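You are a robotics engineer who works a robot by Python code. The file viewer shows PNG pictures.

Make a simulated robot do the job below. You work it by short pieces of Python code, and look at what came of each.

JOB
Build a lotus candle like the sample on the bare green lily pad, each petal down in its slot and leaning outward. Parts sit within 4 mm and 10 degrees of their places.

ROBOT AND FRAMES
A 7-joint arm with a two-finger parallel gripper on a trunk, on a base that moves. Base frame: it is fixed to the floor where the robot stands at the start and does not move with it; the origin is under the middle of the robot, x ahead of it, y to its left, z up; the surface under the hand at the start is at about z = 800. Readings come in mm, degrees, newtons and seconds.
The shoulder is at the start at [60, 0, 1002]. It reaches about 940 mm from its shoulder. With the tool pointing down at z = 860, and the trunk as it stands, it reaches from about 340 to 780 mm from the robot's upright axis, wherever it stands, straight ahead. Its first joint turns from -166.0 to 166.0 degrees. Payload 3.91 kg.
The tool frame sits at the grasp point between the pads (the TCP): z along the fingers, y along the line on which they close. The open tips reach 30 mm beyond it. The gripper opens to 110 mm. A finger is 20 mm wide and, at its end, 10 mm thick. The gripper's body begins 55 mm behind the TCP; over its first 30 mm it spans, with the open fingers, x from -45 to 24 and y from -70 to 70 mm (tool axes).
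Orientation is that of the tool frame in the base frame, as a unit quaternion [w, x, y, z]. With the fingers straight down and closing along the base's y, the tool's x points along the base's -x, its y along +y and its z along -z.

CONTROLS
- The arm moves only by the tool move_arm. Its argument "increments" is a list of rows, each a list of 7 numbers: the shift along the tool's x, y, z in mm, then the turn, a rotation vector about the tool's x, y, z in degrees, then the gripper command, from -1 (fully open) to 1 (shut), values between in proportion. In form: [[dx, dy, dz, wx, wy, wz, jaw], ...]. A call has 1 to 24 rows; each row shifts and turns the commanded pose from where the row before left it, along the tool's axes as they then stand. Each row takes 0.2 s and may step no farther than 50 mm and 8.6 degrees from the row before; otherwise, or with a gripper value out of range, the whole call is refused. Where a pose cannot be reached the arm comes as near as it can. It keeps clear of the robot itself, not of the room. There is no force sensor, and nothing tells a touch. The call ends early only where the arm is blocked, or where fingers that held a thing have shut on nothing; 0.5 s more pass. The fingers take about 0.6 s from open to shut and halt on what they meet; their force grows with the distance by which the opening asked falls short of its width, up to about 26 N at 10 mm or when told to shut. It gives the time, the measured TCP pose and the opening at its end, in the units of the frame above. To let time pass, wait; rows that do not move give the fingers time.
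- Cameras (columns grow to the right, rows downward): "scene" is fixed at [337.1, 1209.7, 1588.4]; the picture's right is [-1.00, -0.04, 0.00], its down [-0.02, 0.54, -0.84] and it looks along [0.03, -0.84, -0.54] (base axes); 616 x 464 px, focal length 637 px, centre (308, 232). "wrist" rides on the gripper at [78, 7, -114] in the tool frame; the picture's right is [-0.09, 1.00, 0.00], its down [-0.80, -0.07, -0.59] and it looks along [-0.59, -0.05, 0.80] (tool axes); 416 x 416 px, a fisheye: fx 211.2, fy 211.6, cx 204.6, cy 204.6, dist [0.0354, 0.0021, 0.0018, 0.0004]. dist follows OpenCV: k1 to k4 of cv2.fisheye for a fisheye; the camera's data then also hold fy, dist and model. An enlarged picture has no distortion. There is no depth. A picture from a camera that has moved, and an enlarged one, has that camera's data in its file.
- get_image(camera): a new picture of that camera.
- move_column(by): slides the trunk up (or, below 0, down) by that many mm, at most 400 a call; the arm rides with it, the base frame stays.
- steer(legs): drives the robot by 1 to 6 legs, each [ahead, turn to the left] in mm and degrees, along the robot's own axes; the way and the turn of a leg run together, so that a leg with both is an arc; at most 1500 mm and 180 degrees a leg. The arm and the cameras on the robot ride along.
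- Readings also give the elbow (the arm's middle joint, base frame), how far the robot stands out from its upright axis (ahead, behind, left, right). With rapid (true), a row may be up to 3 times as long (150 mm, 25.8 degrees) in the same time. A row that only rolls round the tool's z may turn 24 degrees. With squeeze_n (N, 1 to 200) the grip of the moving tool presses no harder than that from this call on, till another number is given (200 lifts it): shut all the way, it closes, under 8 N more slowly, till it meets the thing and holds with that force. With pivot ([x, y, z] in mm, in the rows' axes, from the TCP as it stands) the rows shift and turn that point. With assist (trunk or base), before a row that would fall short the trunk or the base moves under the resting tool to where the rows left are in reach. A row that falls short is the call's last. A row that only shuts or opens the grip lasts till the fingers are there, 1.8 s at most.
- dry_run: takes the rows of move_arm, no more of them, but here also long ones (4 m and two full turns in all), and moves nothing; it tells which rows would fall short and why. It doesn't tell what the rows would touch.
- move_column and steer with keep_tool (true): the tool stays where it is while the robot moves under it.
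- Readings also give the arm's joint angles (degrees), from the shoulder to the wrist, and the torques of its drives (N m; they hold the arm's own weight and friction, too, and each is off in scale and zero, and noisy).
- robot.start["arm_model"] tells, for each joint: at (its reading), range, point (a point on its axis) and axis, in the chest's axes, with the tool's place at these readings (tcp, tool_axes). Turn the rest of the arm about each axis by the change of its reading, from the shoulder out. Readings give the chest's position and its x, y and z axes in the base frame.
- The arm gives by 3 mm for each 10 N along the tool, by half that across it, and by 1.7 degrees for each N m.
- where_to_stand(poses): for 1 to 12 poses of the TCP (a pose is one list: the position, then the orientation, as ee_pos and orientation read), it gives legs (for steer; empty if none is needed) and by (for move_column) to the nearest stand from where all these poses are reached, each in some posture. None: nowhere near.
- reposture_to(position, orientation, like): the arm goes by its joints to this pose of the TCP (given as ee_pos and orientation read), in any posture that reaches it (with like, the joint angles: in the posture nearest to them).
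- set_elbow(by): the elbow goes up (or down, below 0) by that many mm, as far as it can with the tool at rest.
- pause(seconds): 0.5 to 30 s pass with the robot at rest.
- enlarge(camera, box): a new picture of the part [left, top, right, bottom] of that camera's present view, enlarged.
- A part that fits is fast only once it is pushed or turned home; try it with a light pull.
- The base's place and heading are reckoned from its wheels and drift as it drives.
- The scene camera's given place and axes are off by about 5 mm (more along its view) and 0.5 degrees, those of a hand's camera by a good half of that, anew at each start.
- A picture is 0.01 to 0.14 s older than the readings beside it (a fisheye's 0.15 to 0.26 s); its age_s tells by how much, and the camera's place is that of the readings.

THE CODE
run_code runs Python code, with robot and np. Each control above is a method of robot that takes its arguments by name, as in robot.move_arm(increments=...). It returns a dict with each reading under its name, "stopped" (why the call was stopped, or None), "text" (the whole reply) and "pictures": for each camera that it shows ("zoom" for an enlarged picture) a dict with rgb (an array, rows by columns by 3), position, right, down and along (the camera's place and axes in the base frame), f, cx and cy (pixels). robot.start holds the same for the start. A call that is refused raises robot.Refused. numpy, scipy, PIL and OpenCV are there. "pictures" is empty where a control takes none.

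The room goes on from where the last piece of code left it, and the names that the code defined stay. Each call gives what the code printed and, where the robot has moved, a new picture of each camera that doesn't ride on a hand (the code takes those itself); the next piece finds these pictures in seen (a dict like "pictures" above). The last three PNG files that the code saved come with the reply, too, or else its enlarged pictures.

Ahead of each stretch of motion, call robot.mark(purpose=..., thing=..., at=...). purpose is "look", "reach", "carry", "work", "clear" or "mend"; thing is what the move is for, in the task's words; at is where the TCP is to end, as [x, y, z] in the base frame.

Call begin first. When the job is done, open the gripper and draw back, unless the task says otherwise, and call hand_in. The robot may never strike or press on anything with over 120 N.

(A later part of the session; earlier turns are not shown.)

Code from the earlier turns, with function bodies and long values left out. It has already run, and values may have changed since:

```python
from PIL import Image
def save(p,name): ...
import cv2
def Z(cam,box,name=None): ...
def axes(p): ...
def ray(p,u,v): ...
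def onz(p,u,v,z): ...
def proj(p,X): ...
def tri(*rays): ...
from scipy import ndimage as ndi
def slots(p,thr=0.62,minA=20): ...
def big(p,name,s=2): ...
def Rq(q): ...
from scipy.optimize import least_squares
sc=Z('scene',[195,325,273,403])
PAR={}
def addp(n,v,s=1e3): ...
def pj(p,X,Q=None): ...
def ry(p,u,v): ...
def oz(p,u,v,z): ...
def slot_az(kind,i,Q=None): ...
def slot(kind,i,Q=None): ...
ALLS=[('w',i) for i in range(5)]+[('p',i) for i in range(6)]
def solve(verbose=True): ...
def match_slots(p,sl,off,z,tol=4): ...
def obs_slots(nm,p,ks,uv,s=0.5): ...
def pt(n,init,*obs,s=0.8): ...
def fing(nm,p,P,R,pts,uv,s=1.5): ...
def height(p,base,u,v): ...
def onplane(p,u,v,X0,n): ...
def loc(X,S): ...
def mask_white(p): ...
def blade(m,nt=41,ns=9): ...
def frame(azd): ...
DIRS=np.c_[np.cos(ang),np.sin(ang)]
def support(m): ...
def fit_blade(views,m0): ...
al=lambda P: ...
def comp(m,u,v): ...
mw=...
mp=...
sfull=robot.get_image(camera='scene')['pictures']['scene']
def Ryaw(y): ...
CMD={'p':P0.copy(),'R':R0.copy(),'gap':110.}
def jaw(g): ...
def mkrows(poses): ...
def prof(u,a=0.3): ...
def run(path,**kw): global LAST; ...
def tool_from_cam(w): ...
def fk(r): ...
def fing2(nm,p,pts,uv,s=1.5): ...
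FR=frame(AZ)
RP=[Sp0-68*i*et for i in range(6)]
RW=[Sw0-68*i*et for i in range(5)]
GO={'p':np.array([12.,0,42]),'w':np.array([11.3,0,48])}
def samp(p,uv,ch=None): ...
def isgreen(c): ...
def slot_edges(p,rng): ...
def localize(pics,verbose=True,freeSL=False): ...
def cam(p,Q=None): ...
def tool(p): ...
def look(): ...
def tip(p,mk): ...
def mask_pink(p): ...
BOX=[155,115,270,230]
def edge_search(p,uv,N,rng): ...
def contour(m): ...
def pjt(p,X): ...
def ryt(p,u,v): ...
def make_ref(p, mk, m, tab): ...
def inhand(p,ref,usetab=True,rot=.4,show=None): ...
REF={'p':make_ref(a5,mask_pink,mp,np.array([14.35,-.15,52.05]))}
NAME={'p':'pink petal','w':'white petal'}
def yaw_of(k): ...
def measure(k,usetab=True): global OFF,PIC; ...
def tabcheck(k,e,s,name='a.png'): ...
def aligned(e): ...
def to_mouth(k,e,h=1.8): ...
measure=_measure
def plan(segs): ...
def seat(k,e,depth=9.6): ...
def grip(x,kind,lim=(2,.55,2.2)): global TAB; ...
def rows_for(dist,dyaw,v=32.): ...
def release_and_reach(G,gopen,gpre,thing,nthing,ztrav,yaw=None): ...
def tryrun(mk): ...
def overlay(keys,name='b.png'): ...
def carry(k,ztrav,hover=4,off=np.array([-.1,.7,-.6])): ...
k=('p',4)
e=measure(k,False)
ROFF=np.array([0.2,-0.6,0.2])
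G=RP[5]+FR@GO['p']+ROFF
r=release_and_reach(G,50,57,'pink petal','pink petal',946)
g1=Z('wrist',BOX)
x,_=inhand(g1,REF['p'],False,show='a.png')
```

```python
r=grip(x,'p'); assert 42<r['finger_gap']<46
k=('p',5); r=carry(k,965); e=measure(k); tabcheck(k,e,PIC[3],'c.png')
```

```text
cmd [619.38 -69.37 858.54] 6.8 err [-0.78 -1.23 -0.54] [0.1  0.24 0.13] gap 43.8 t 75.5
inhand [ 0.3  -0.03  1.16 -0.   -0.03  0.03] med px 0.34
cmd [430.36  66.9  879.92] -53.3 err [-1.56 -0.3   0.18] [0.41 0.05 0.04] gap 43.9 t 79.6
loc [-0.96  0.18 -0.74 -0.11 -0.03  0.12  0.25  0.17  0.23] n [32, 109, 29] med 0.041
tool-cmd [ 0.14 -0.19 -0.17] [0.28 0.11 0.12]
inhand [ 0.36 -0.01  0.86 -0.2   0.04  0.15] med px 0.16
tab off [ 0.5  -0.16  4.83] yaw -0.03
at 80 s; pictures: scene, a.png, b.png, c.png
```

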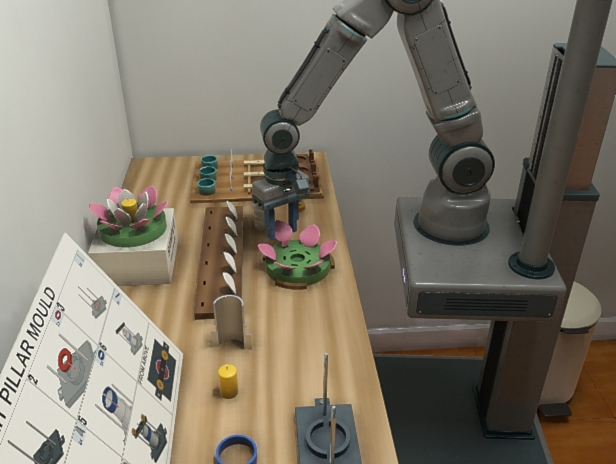

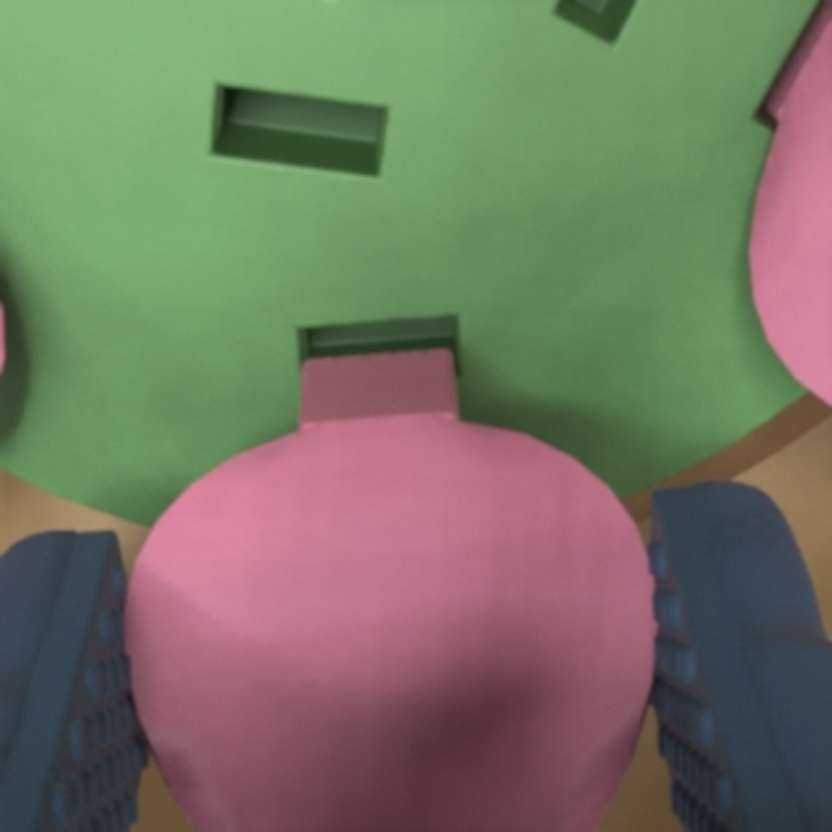

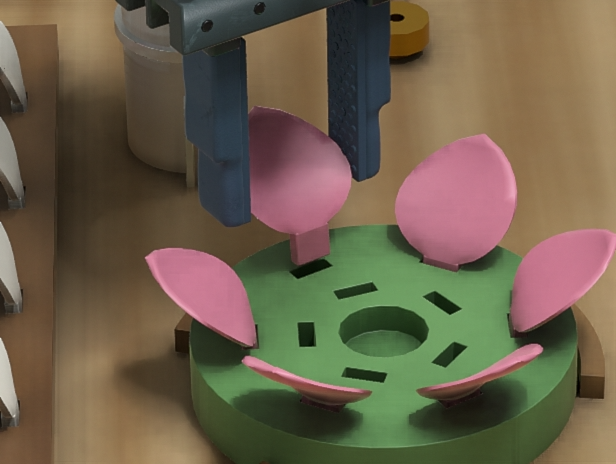

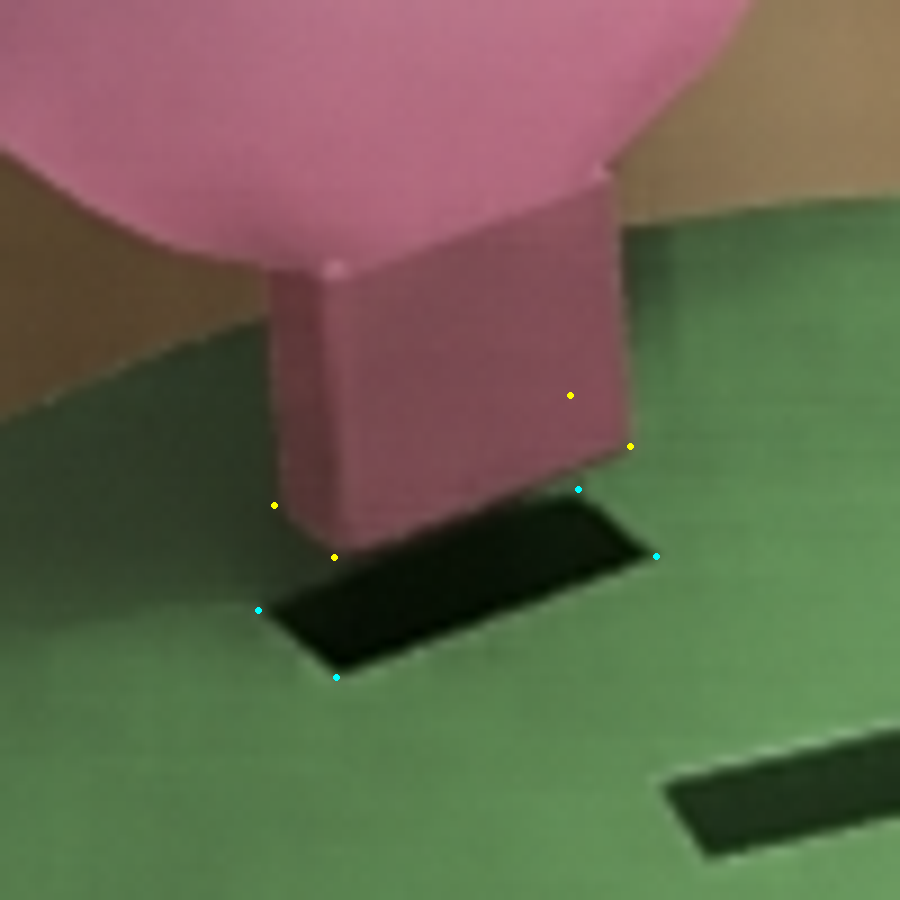

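```python
e[0]=.4
seat(k,e,10.0); e=measure(k,False)
def box_dist(X,lo,hi):
    d=np.maximum(lo-X,X-hi); return np.linalg.norm(np.clip(d,0,None),axis=1)+np.minimum(d.max(1),0)
def cloud(kk):
    m=(mp if kk[0]=='p' else mw).copy(); m[5]=3.0
    return slot(*kk)+blade(m,81,41).reshape(-1,3)@frame(slot_az(*kk)).T
CL={kk:cloud(kk) for kk in ALLS}
for rad in (10.5,11.5,12.5):
  for h in (17,19,21):
    out=[]
    for gap in (34,39):
        dw=[];dp=[]
        for i in range(5):
            for kk in ALLS:
                if kk==('w',i): continue
                X=(CL[kk]-slot('w',i))@frame(slot_az('w',i)); X[:,1]=abs(X[:,1])
                d=min(box_dist(X,np.array([rad-10,gap/2,h]),np.array([rad+10,gap/2+10,h+90])).min(),box_dist(X,np.array([rad-10,gap/2,h+26]),np.array([rad+10,gap/2+15,h+90])).min())
                (dw if kk[0]=='w' else dp).append(d)
        out+=[min(dw),min(dp)]
    print(rad,h,np.array(out))
```

```text
cmd [430.13  67.48 865.09] -53.3 err [-0.63  0.22  1.21] [0.41 0.05 0.04] gap 43.8 t 81.1
loc [ 0.27  0.3  -0.14 -0.03 -0.04  0.16  0.24  0.19  0.23] n [28, 100, 25] med 0.044
tool-cmd [0.24 0.57 0.73] [0.3  0.13 0.09]
inhand [ 0.36 -0.03  0.9  -0.19 -0.15  0.13] med px 0.16
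tab off [-0.58  0.51 -9.19] yaw -0.04
10.5 17 [0.79 2.49 0.5  1.48]
10.5 19 [0.79 3.88 0.5  2.87]
10.5 21 [0.79 5.3  0.5  4.31]
11.5 17 [1.73 1.82 1.5  0.99]
11.5 19 [1.73 3.24 1.5  2.35]
11.5 21 [1.73 4.68 1.5  3.74]
12.5 17 [2.69 1.28 2.5  0.34]
12.5 19 [2.69 2.62 2.5  1.78]
12.5 21 [2.69 4.   2.5  3.21]
at 81 s; pictures: scene, a.png, b.png
```

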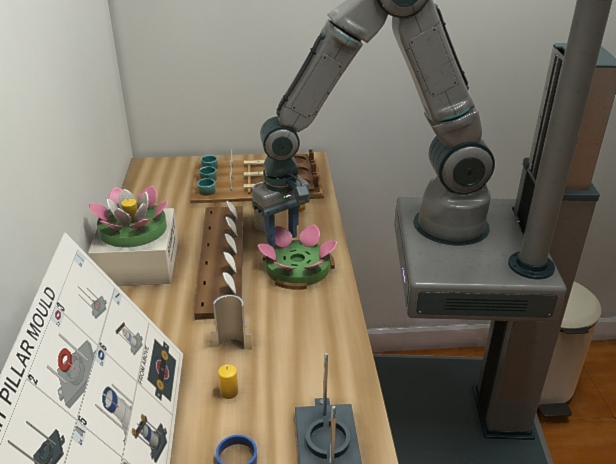

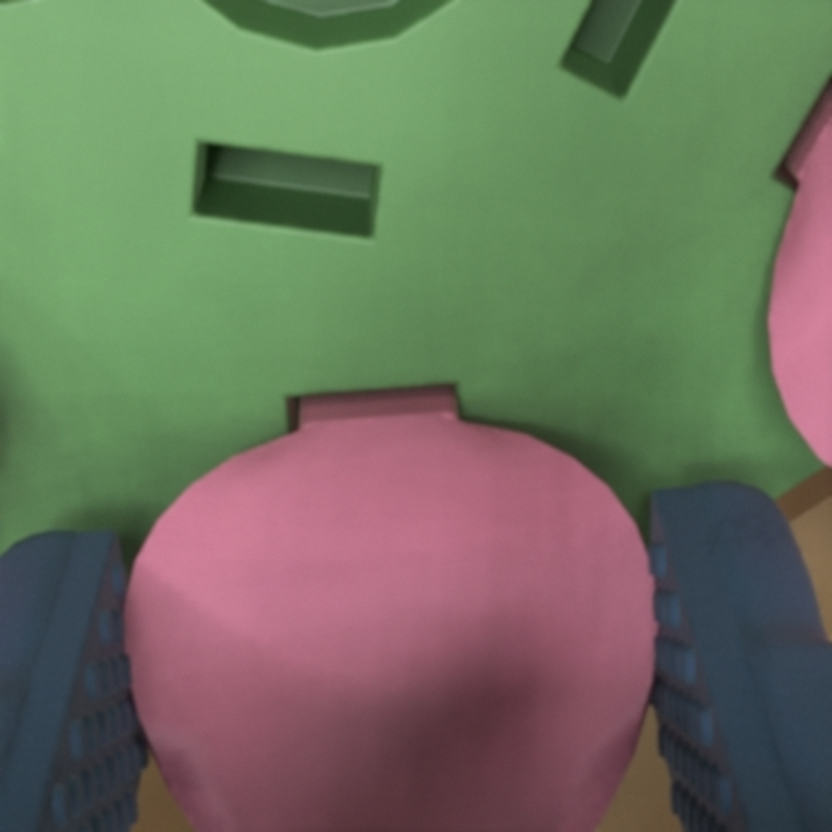

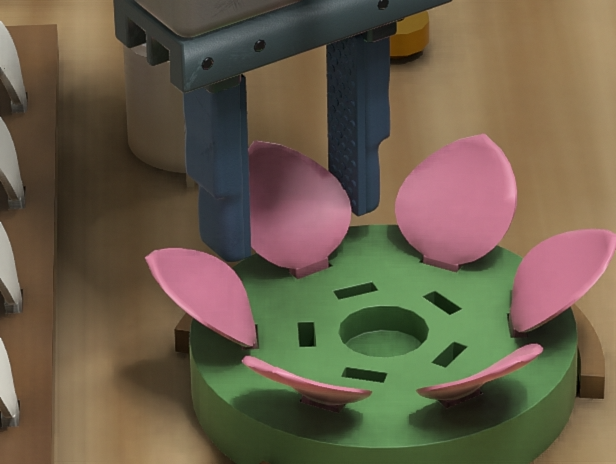

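```python
GO['w']=np.array([11.3,0,49.5])
ROFF=np.array([0.2,-0.6,0.4])
G=RW[2]+FR@GO['w']+ROFF
r=release_and_reach(G,50,50,'pink petal','white petal',912)
g1=Z('wrist',BOX); big(g1,'a.png',3)
overlay([('p',i) for i in range(6)]);
def fit_pos(p,mk,m,init):
    M=comp(mk(p),190,220); h,Pp=support(M); B=blade(m).reshape(-1,3)*[-1,1,-1]
    good=np.linalg.norm(Pp-pjt(p,init)[0],axis=1)>45
    S=least_squares(lambda t:((pjt(p,B+t)@DIRS.T).max(0)-h)[good],init,loss='soft_l1'); print('slot in tool',S.x,np.sqrt((S.fun**2).mean())); return S.x
t=fit_pos(g1,mask_white,mw,GO['w'])
sw_=Z('scene',[190,205,268,283]); big(sw_,'c.png')
```

```text
cmd [430.13  67.48 865.09] -53.3 err [-0.73 -0.38  0.81] [-0.2   0.1   0.04] gap 50.1 t 82.2
cmd [539.56  91.54 864.59] 6.8 err [-1.36  0.26 -2.19] [-0.11 -0.12 -0.1 ] gap 50.1 t 85.9
slot in tool [11.44  0.12 48.57] 0.6486363194486382
at 86 s; pictures: scene, a.png, b.png, c.png
```

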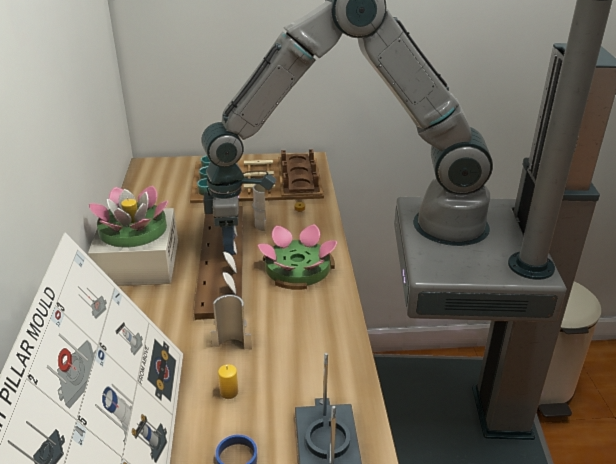

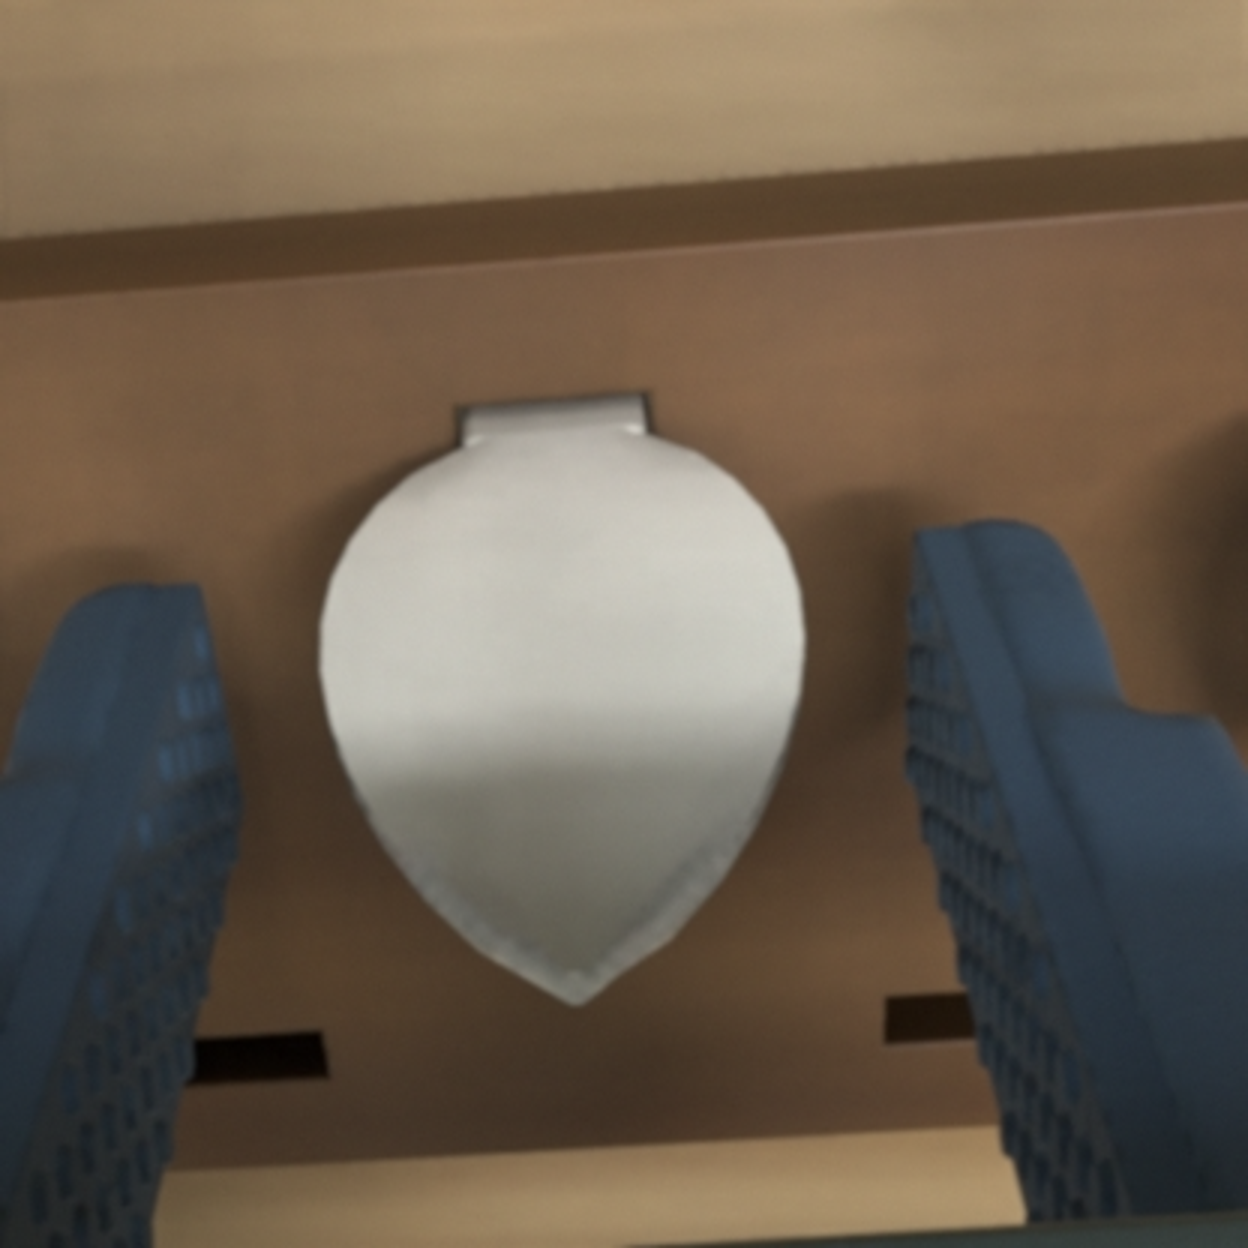

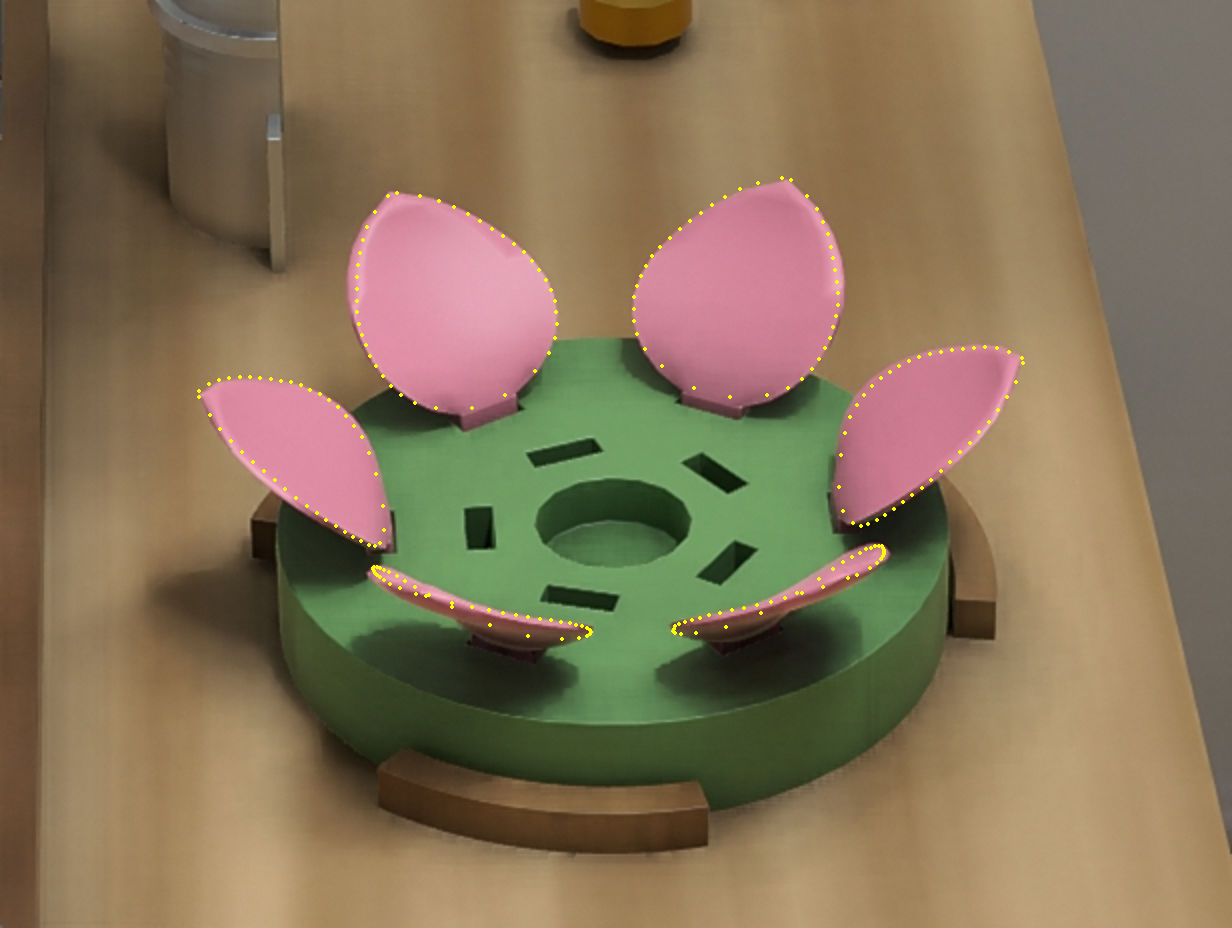

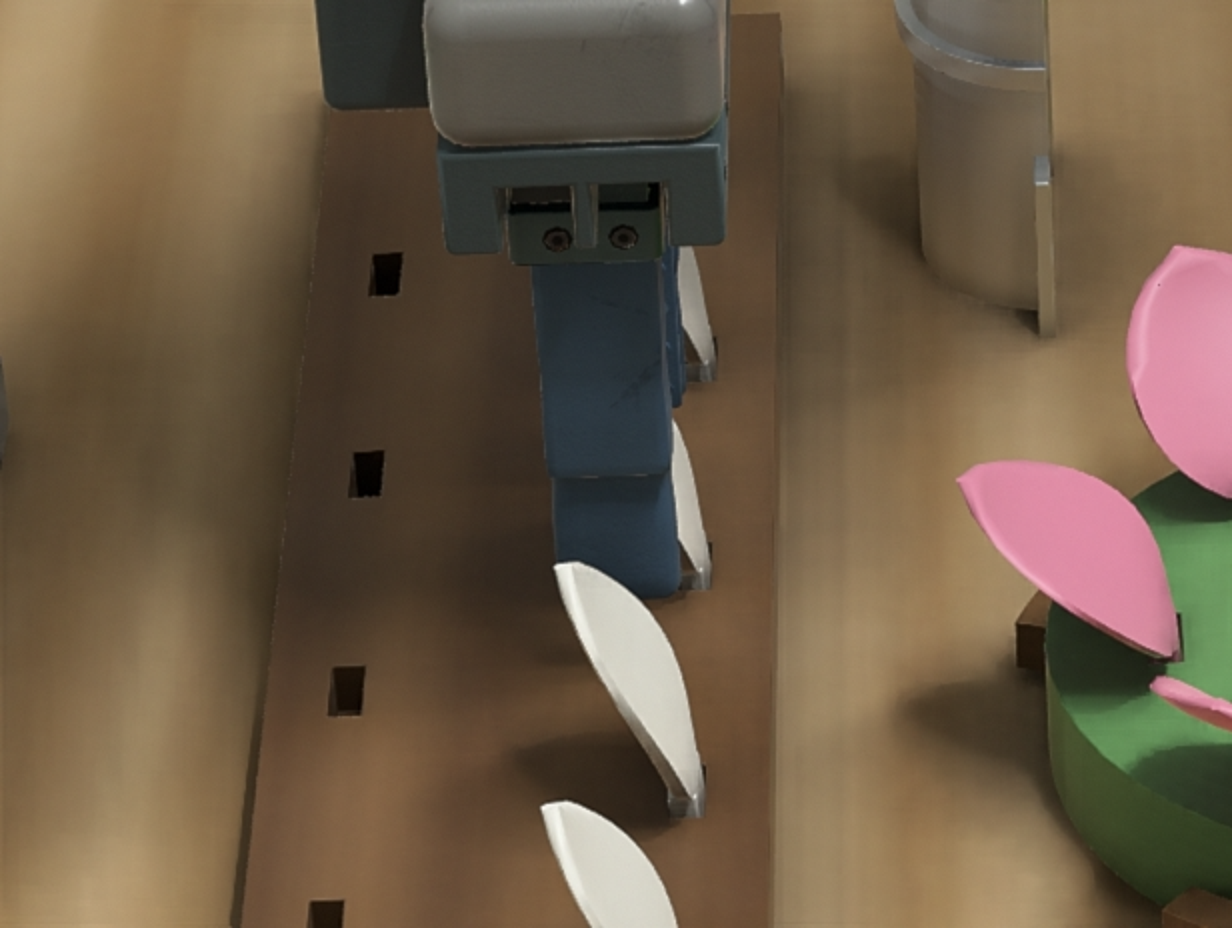

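```python
r=grip(np.zeros(6),'w')
g2=Z('wrist',BOX); big(g2,'a.png',3); t=fit_pos(g2,mask_white,mw,GO['w'])
```

```text
cmd [539.56  91.54 864.59] 6.8 err [-1.26 -0.24 -1.69] [ 0.01 -0.11 -0.1 ] gap 33.1 t 87.6
slot in tool [ 9.55 -0.12 58.59] 10.866530257761159
at 88 s; pictures: scene, a.png
```

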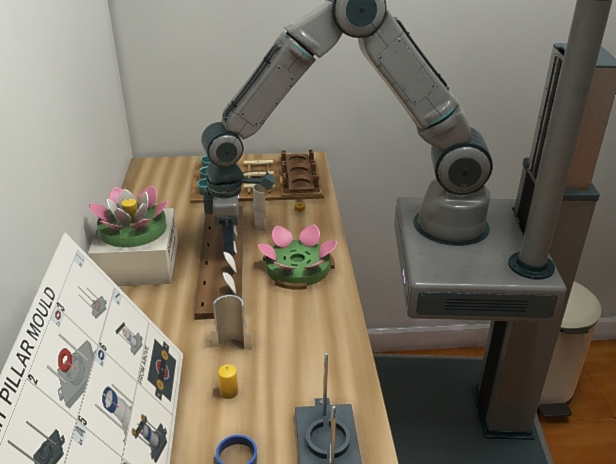

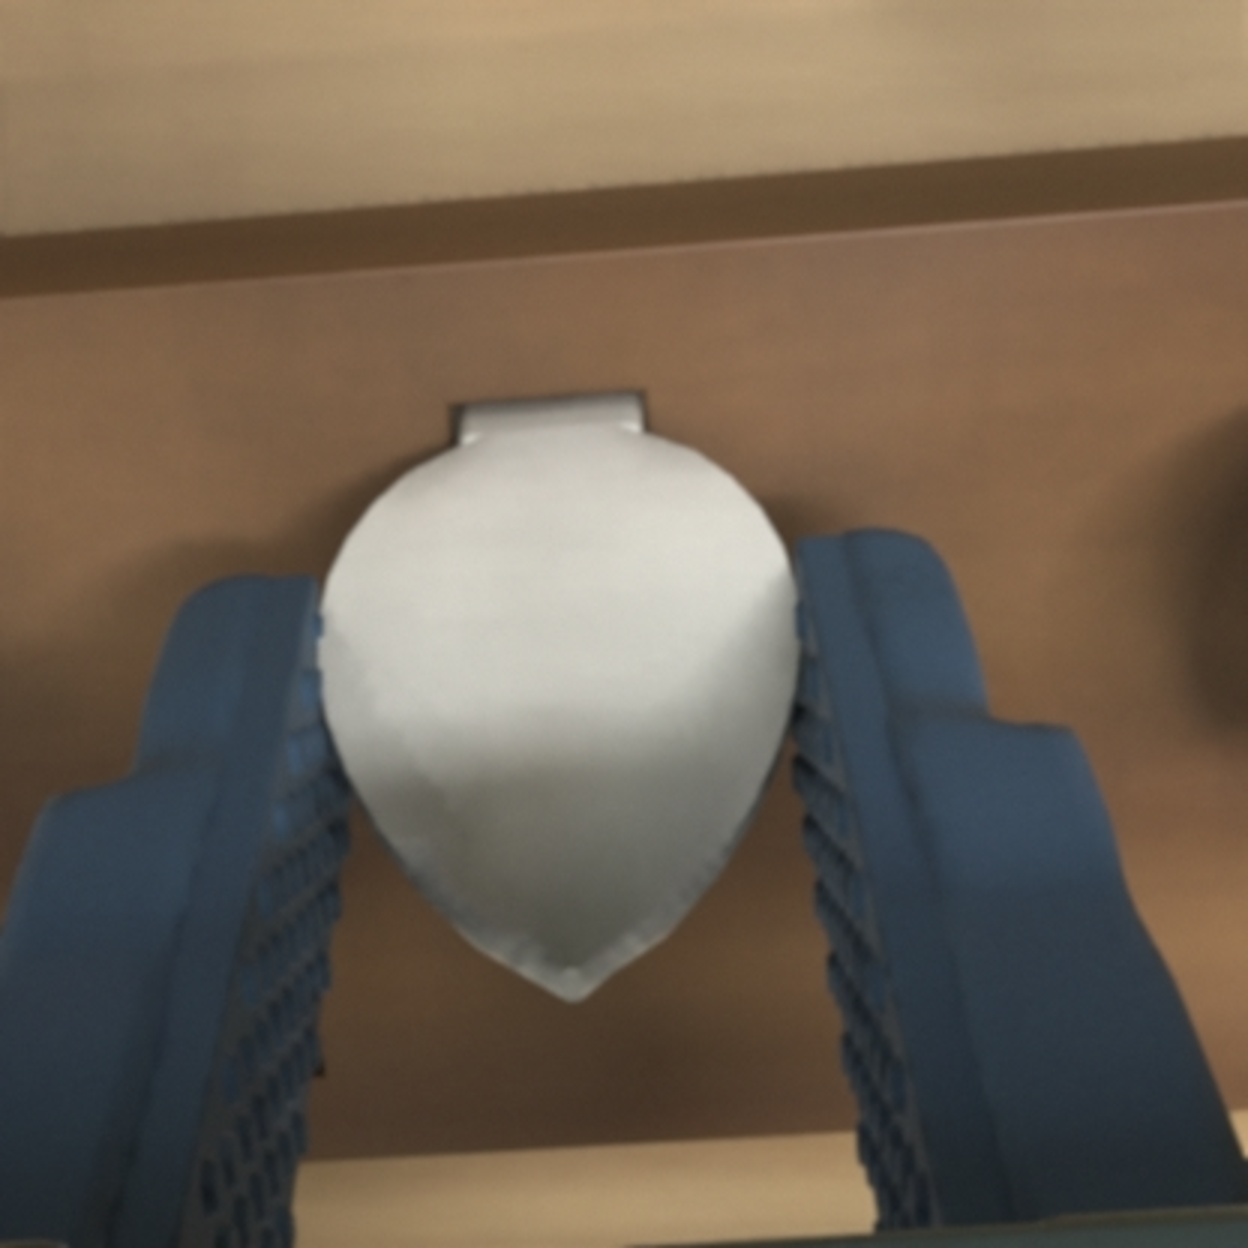

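```python
TAB=np.array([14.1,0,59.0])
k=('w',0); r=carry(k,933,hover=5)
a=Z('wrist',[165,110,255,200]); b=Z('wrist',[105,10,305,190]); c=Z('wrist',BOX); localize([a,b,c])
P,R=tool(a); print(P-CMD['p'])
big(a,'a.png',3); Image.fromarray(np.hstack([g2['rgb'],c['rgb']])).resize((1248,624),Image.BICUBIC).save('b.png')
u,v=pj(sfull,slot(*k)+[0,0,15])[0]; s=Z('scene',[int(u-39),int(v-39),int(u+39),int(v+39)])
S=slot(*k);F=frame(slot_az(*k)); e=(P+R@TAB-S)@F+[2.2,0,0]; print(e); tabcheck(k,e,s,'c.png')
```

```text
cmd [433.17 119.19 887.42] 6.7 err [-0.47 -0.09  0.28] [-0.24  0.22 -0.06] gap 33.1 t 90.9
loc [-0.34  0.54  0.13  0.05 -0.07  0.02  0.25  0.13  0.24] n [50, 91, 47] med 0.059
[ 0.8  0.4 -0. ]
[ 0.62 -0.45  5.65]
at 91 s; pictures: scene, a.png, b.png, c.png
```

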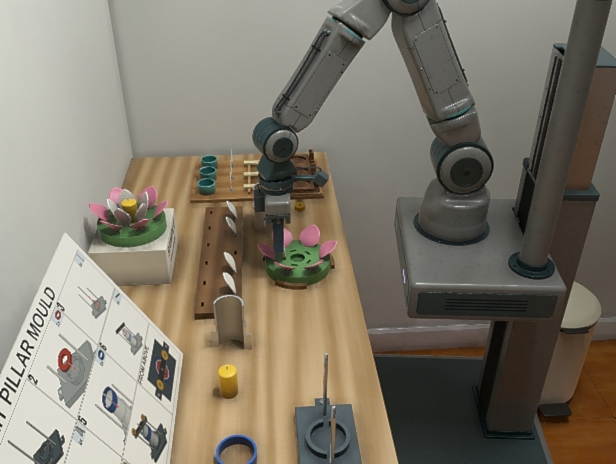

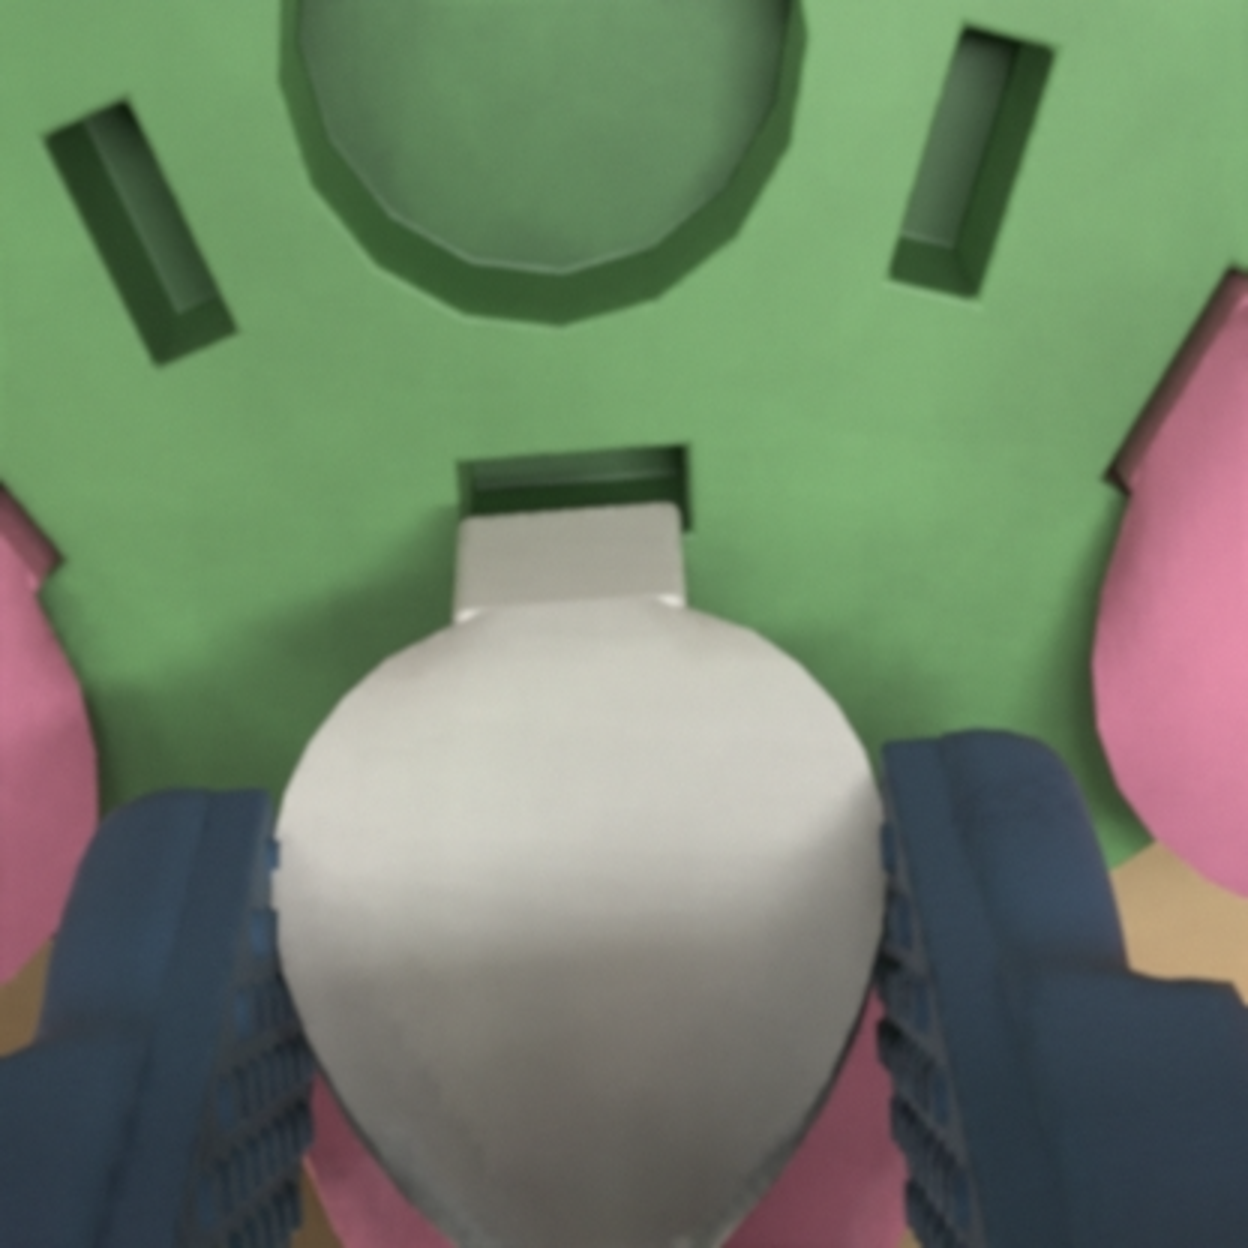

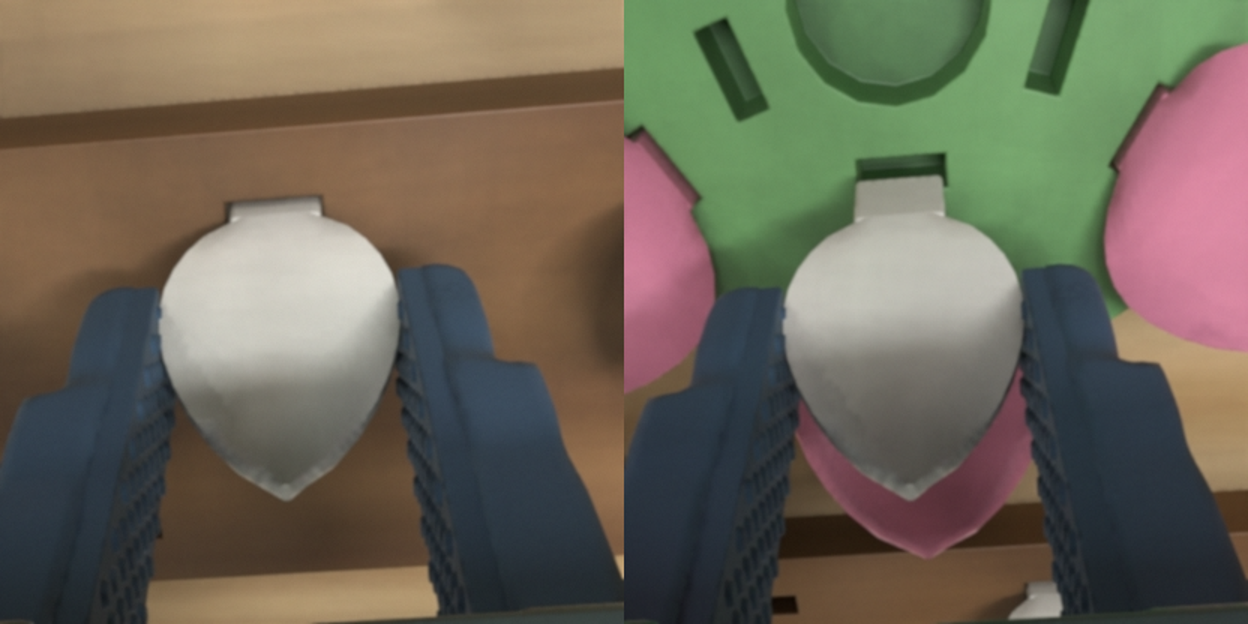

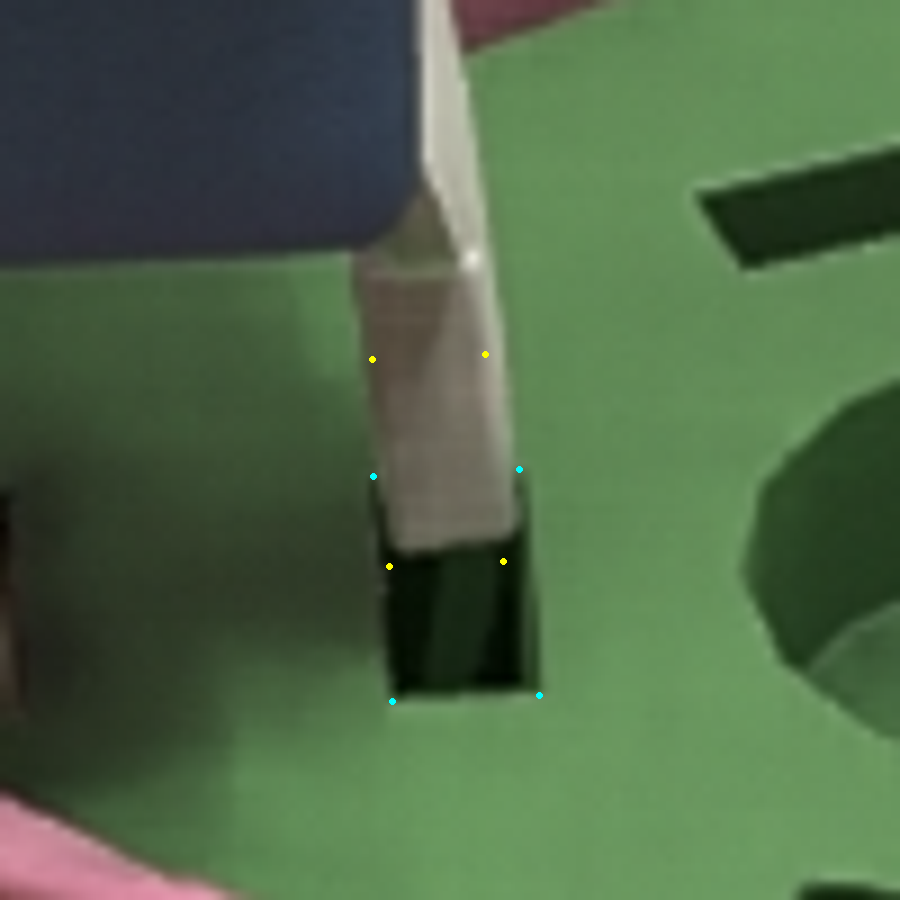

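```python
u,v=pj(s,S+[0,0,6])[0].astype(int)
X,er_=tri(ry(a,678/3,502/3),ry(s,514/9+u-50,540/9+v-50)); print((X-S)@F,er_)
Xr=oz(a,678/3,502/3,X[2]); Xl=oz(a,459/3,518/3,X[2]); tabw=((Xr+Xl)/2-P)@R; print((Xr-S)@F,(Xl-S)@F,tabw)
def mask_white2(p):
    im=ndi.gaussian_filter(p['rgb'].astype(float),(1,1,0)); return (im.min(2)>.76*im.max(2))&(im.max(2)>45)
REF['w']=make_ref(c,mask_white2,mw,tabw)
for p in (g1,g2): inhand(p,REF['w'],False)
e=measure(k); inhand(PIC[2],REF['w'],show='a.png'); tabcheck(k,e,PIC[3],'c.png')
C=np.array(PAR['pad'][:3])
for q in ((560,325),(465,315),(658,298),(737,236),(791,143),(378,266),(311,182),(280,75),(806,35)): print(np.linalg.norm(oz(a,q[0]/3,q[1]/3,C[2])-C).round(2),end=' ')
print('hole depth',onplane(a,560/3,272/3,oz(a,560/3,325/3,C[2]),F[:,0])-C)
print('candle dia',np.linalg.norm(onplane(sc,429/2,560/2,PAR['wick'],np.array([.2,-.98,0]))-onplane(sc,649/2,548/2,PAR['wick'],np.array([.2,-.98,0]))),'top',onplane(sc,535/2,530/2,PAR['wick'],np.array([.2,-.98,0])))
```

```text
[-1.81  6.62  6.82] [0.21, 0.21]
[-1.59  6.57  6.82] [-1.69 -7.38  6.82] [14.17  0.04 57.84]
inhand [ 0.03  0.22 -0.47 -0.05 -0.02  0.3 ] med px 0.95
inhand [ 0.03 -0.01 -0.01 -0.03  0.08 -0.1 ] med px 0.27
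loc [-0.32  0.53  0.12  0.05 -0.07  0.01  0.25  0.12  0.24] n [50, 91, 47] med 0.058
tool-cmd [ 0.81  0.39 -0.02] [-0.07  0.23 -0.01]
inhand [-0.06 -0.01  0.1  -0.01  0.06 -0.02] med px 0.12
tab off [ 0.59 -0.42  6.72] yaw 0.00
inhand [-0.06 -0.01  0.1  -0.01  0.06 -0.02] med px 0.12
15.82 15.94 15.89 15.95 15.98 15.94 15.94 15.81 15.83 hole depth [ 15.74   1.63 -11.89]
candle dia 29.4477894775679 top [488.95 470.45 851.75]
at 91 s; pictures: b.png, a.png, c.png
```

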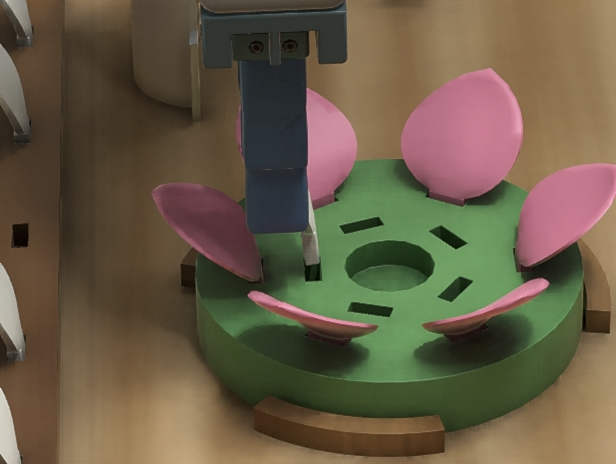

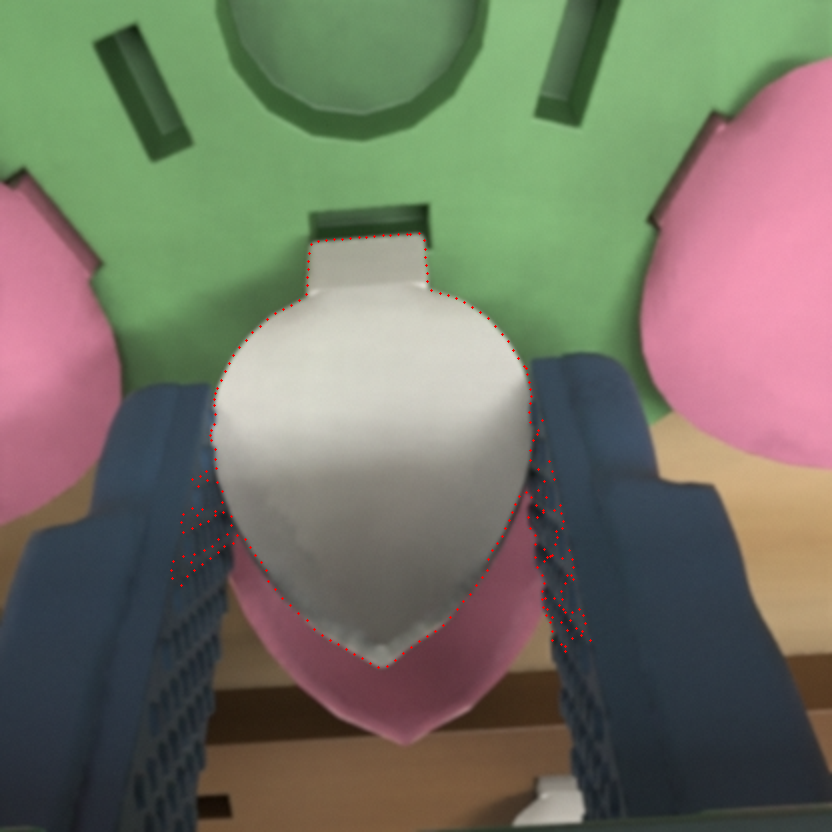

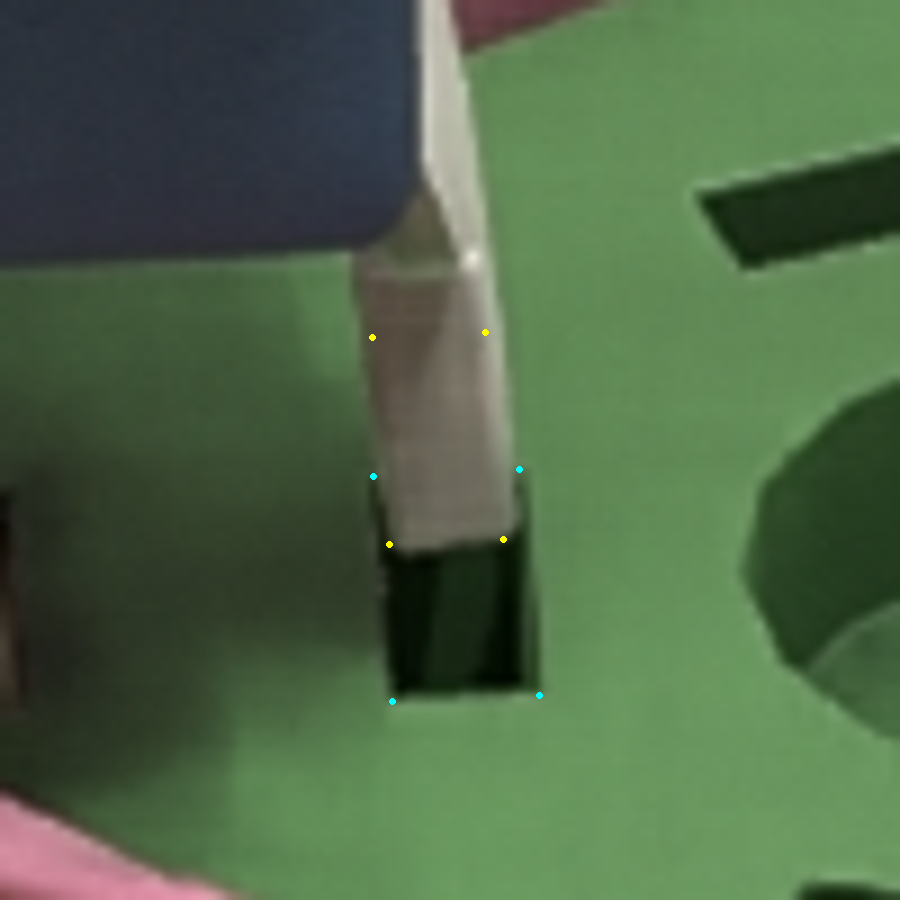

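```python
def mask_white3(p):
    m=mask_white2(p); B=blade(mw,81).reshape(-1,3)*[-1,1,-1]+np.array([11.55,0,48.8])
    tb=np.array([tabw+[1,-8,0],tabw+[1,8,0]]); hull=cv2.convexHull(pjt(p,np.r_[B,tb]).astype('int32'))
    H=np.zeros(m.shape,'uint8'); cv2.fillPoly(H,[hull],1); return m&ndi.binary_dilation(H,iterations=2)
ref=make_ref(c,mask_white3,mw,tabw+[.08,0,0]); uv=pjt(c,ref['X']); keep=~((uv[:,1]>225)&(uv[:,1]<272))
for n in ('X','N','ist'): ref[n]=ref[n][keep]
REF['w']=ref
inhand(g1,ref,False,show='c.png'); inhand(g2,ref,False)
def seat(k,e,depth=10):
    F=frame(slot_az(*k)); n=5 if e[2]<5 else 6
    return run(plan([(-F@[e[0],e[1],0],0,0,0,1),([0,0,-depth-e[2]],0,0,0.6,n),(F@[-.1,0,0],0,0,n-2,n)]))
e[0]=.45
seat(k,e); e=measure(k,False)
```

```text
inhand [ 0.07  0.21 -0.57 -0.05 -0.04 -0.03] med px 0.16
inhand [ 0.01 -0.02  0.01 -0.03  0.16 -0.04] med px 0.10
cmd [432.58 119.55 870.69] 6.7 err [-1.68 -0.15  0.31] [-0.24  0.22  0.06] gap 33.1 t 92.6
loc [-0.02  0.8   0.05 -0.01 -0.13  0.01  0.26  0.17  0.24] n [37, 80, 40] med 0.074
tool-cmd [ 0.02  0.93 -0.02] [-0.18  0.12  0.09]
inhand [-0.08 -0.03  0.11  0.03 -0.03 -0.03] med px 0.09
tab off [ -0.59   0.43 -10.06] yaw 0.12
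at 93 s; pictures: scene, c.png, a.png, b.png
```

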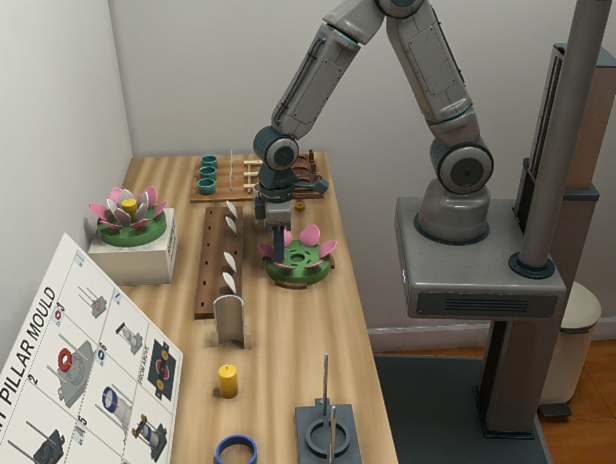

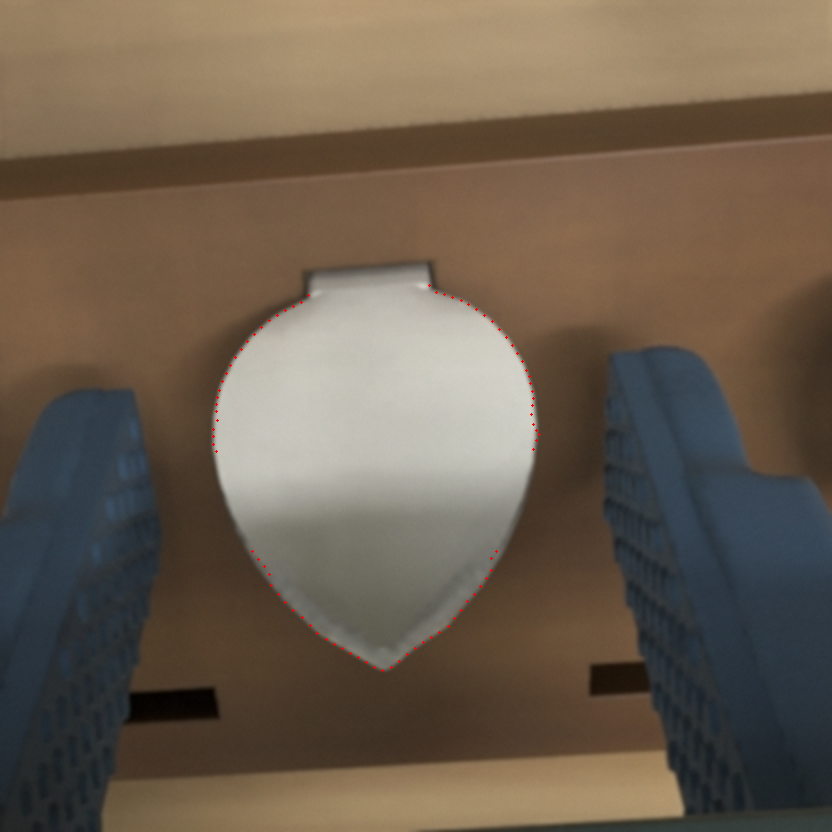

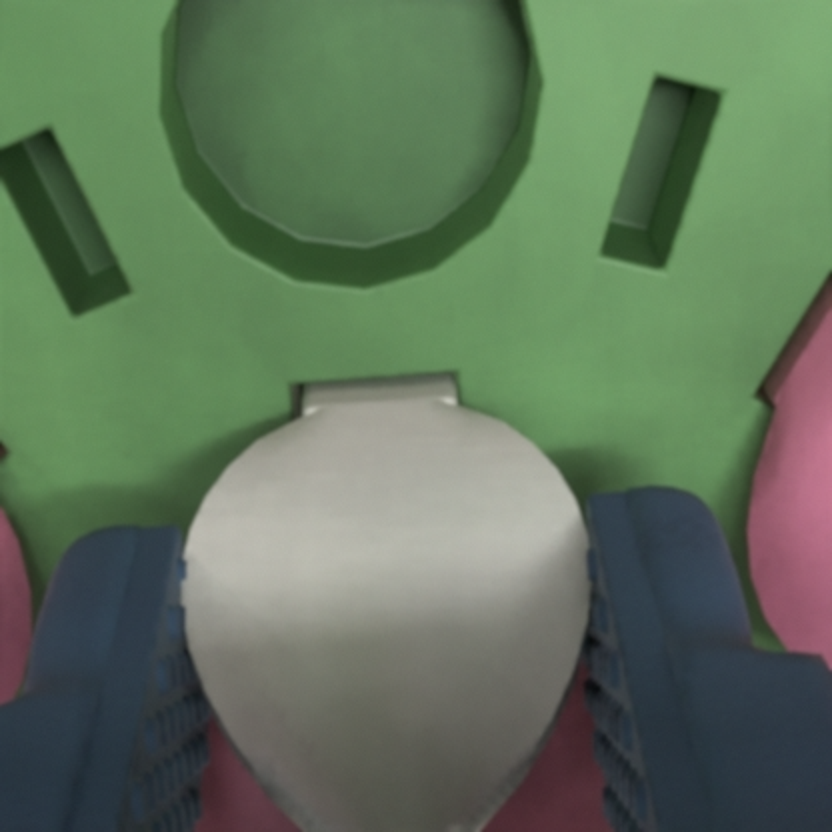

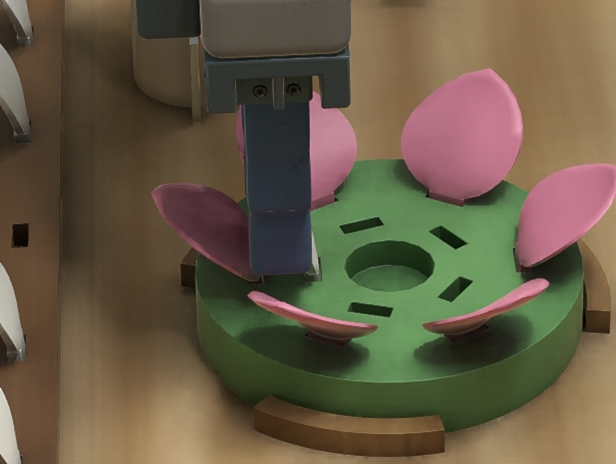

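```python
ROFF=np.array([0.4,-0.3,1.2])
G=RW[4]+FR@GO['w']+ROFF
r=release_and_reach(G,39,47,'white petal','white petal',946)
g1=Z('wrist',BOX); x,_=inhand(g1,REF['w'],False,rot=.15,show='a.png')
DONE=[('p',i) for i in range(6)]+[('w',0)]
overlay(DONE);
```

```text
cmd [432.58 119.55 870.69] 6.7 err [-1.38 -0.05 -1.89] [-0.24  0.22  0.06] gap 39.2 t 93.2
cmd [555.75 -43.22 865.39] 6.8 err [-0.45  0.72 -2.09] [-0.24  0.1   0.02] gap 46.9 t 96.8
inhand [ 0.26 -0.49  0.23 -0.04 -0.17  0.  ] med px 0.16
at 97 s; pictures: scene, a.png, b.png
```

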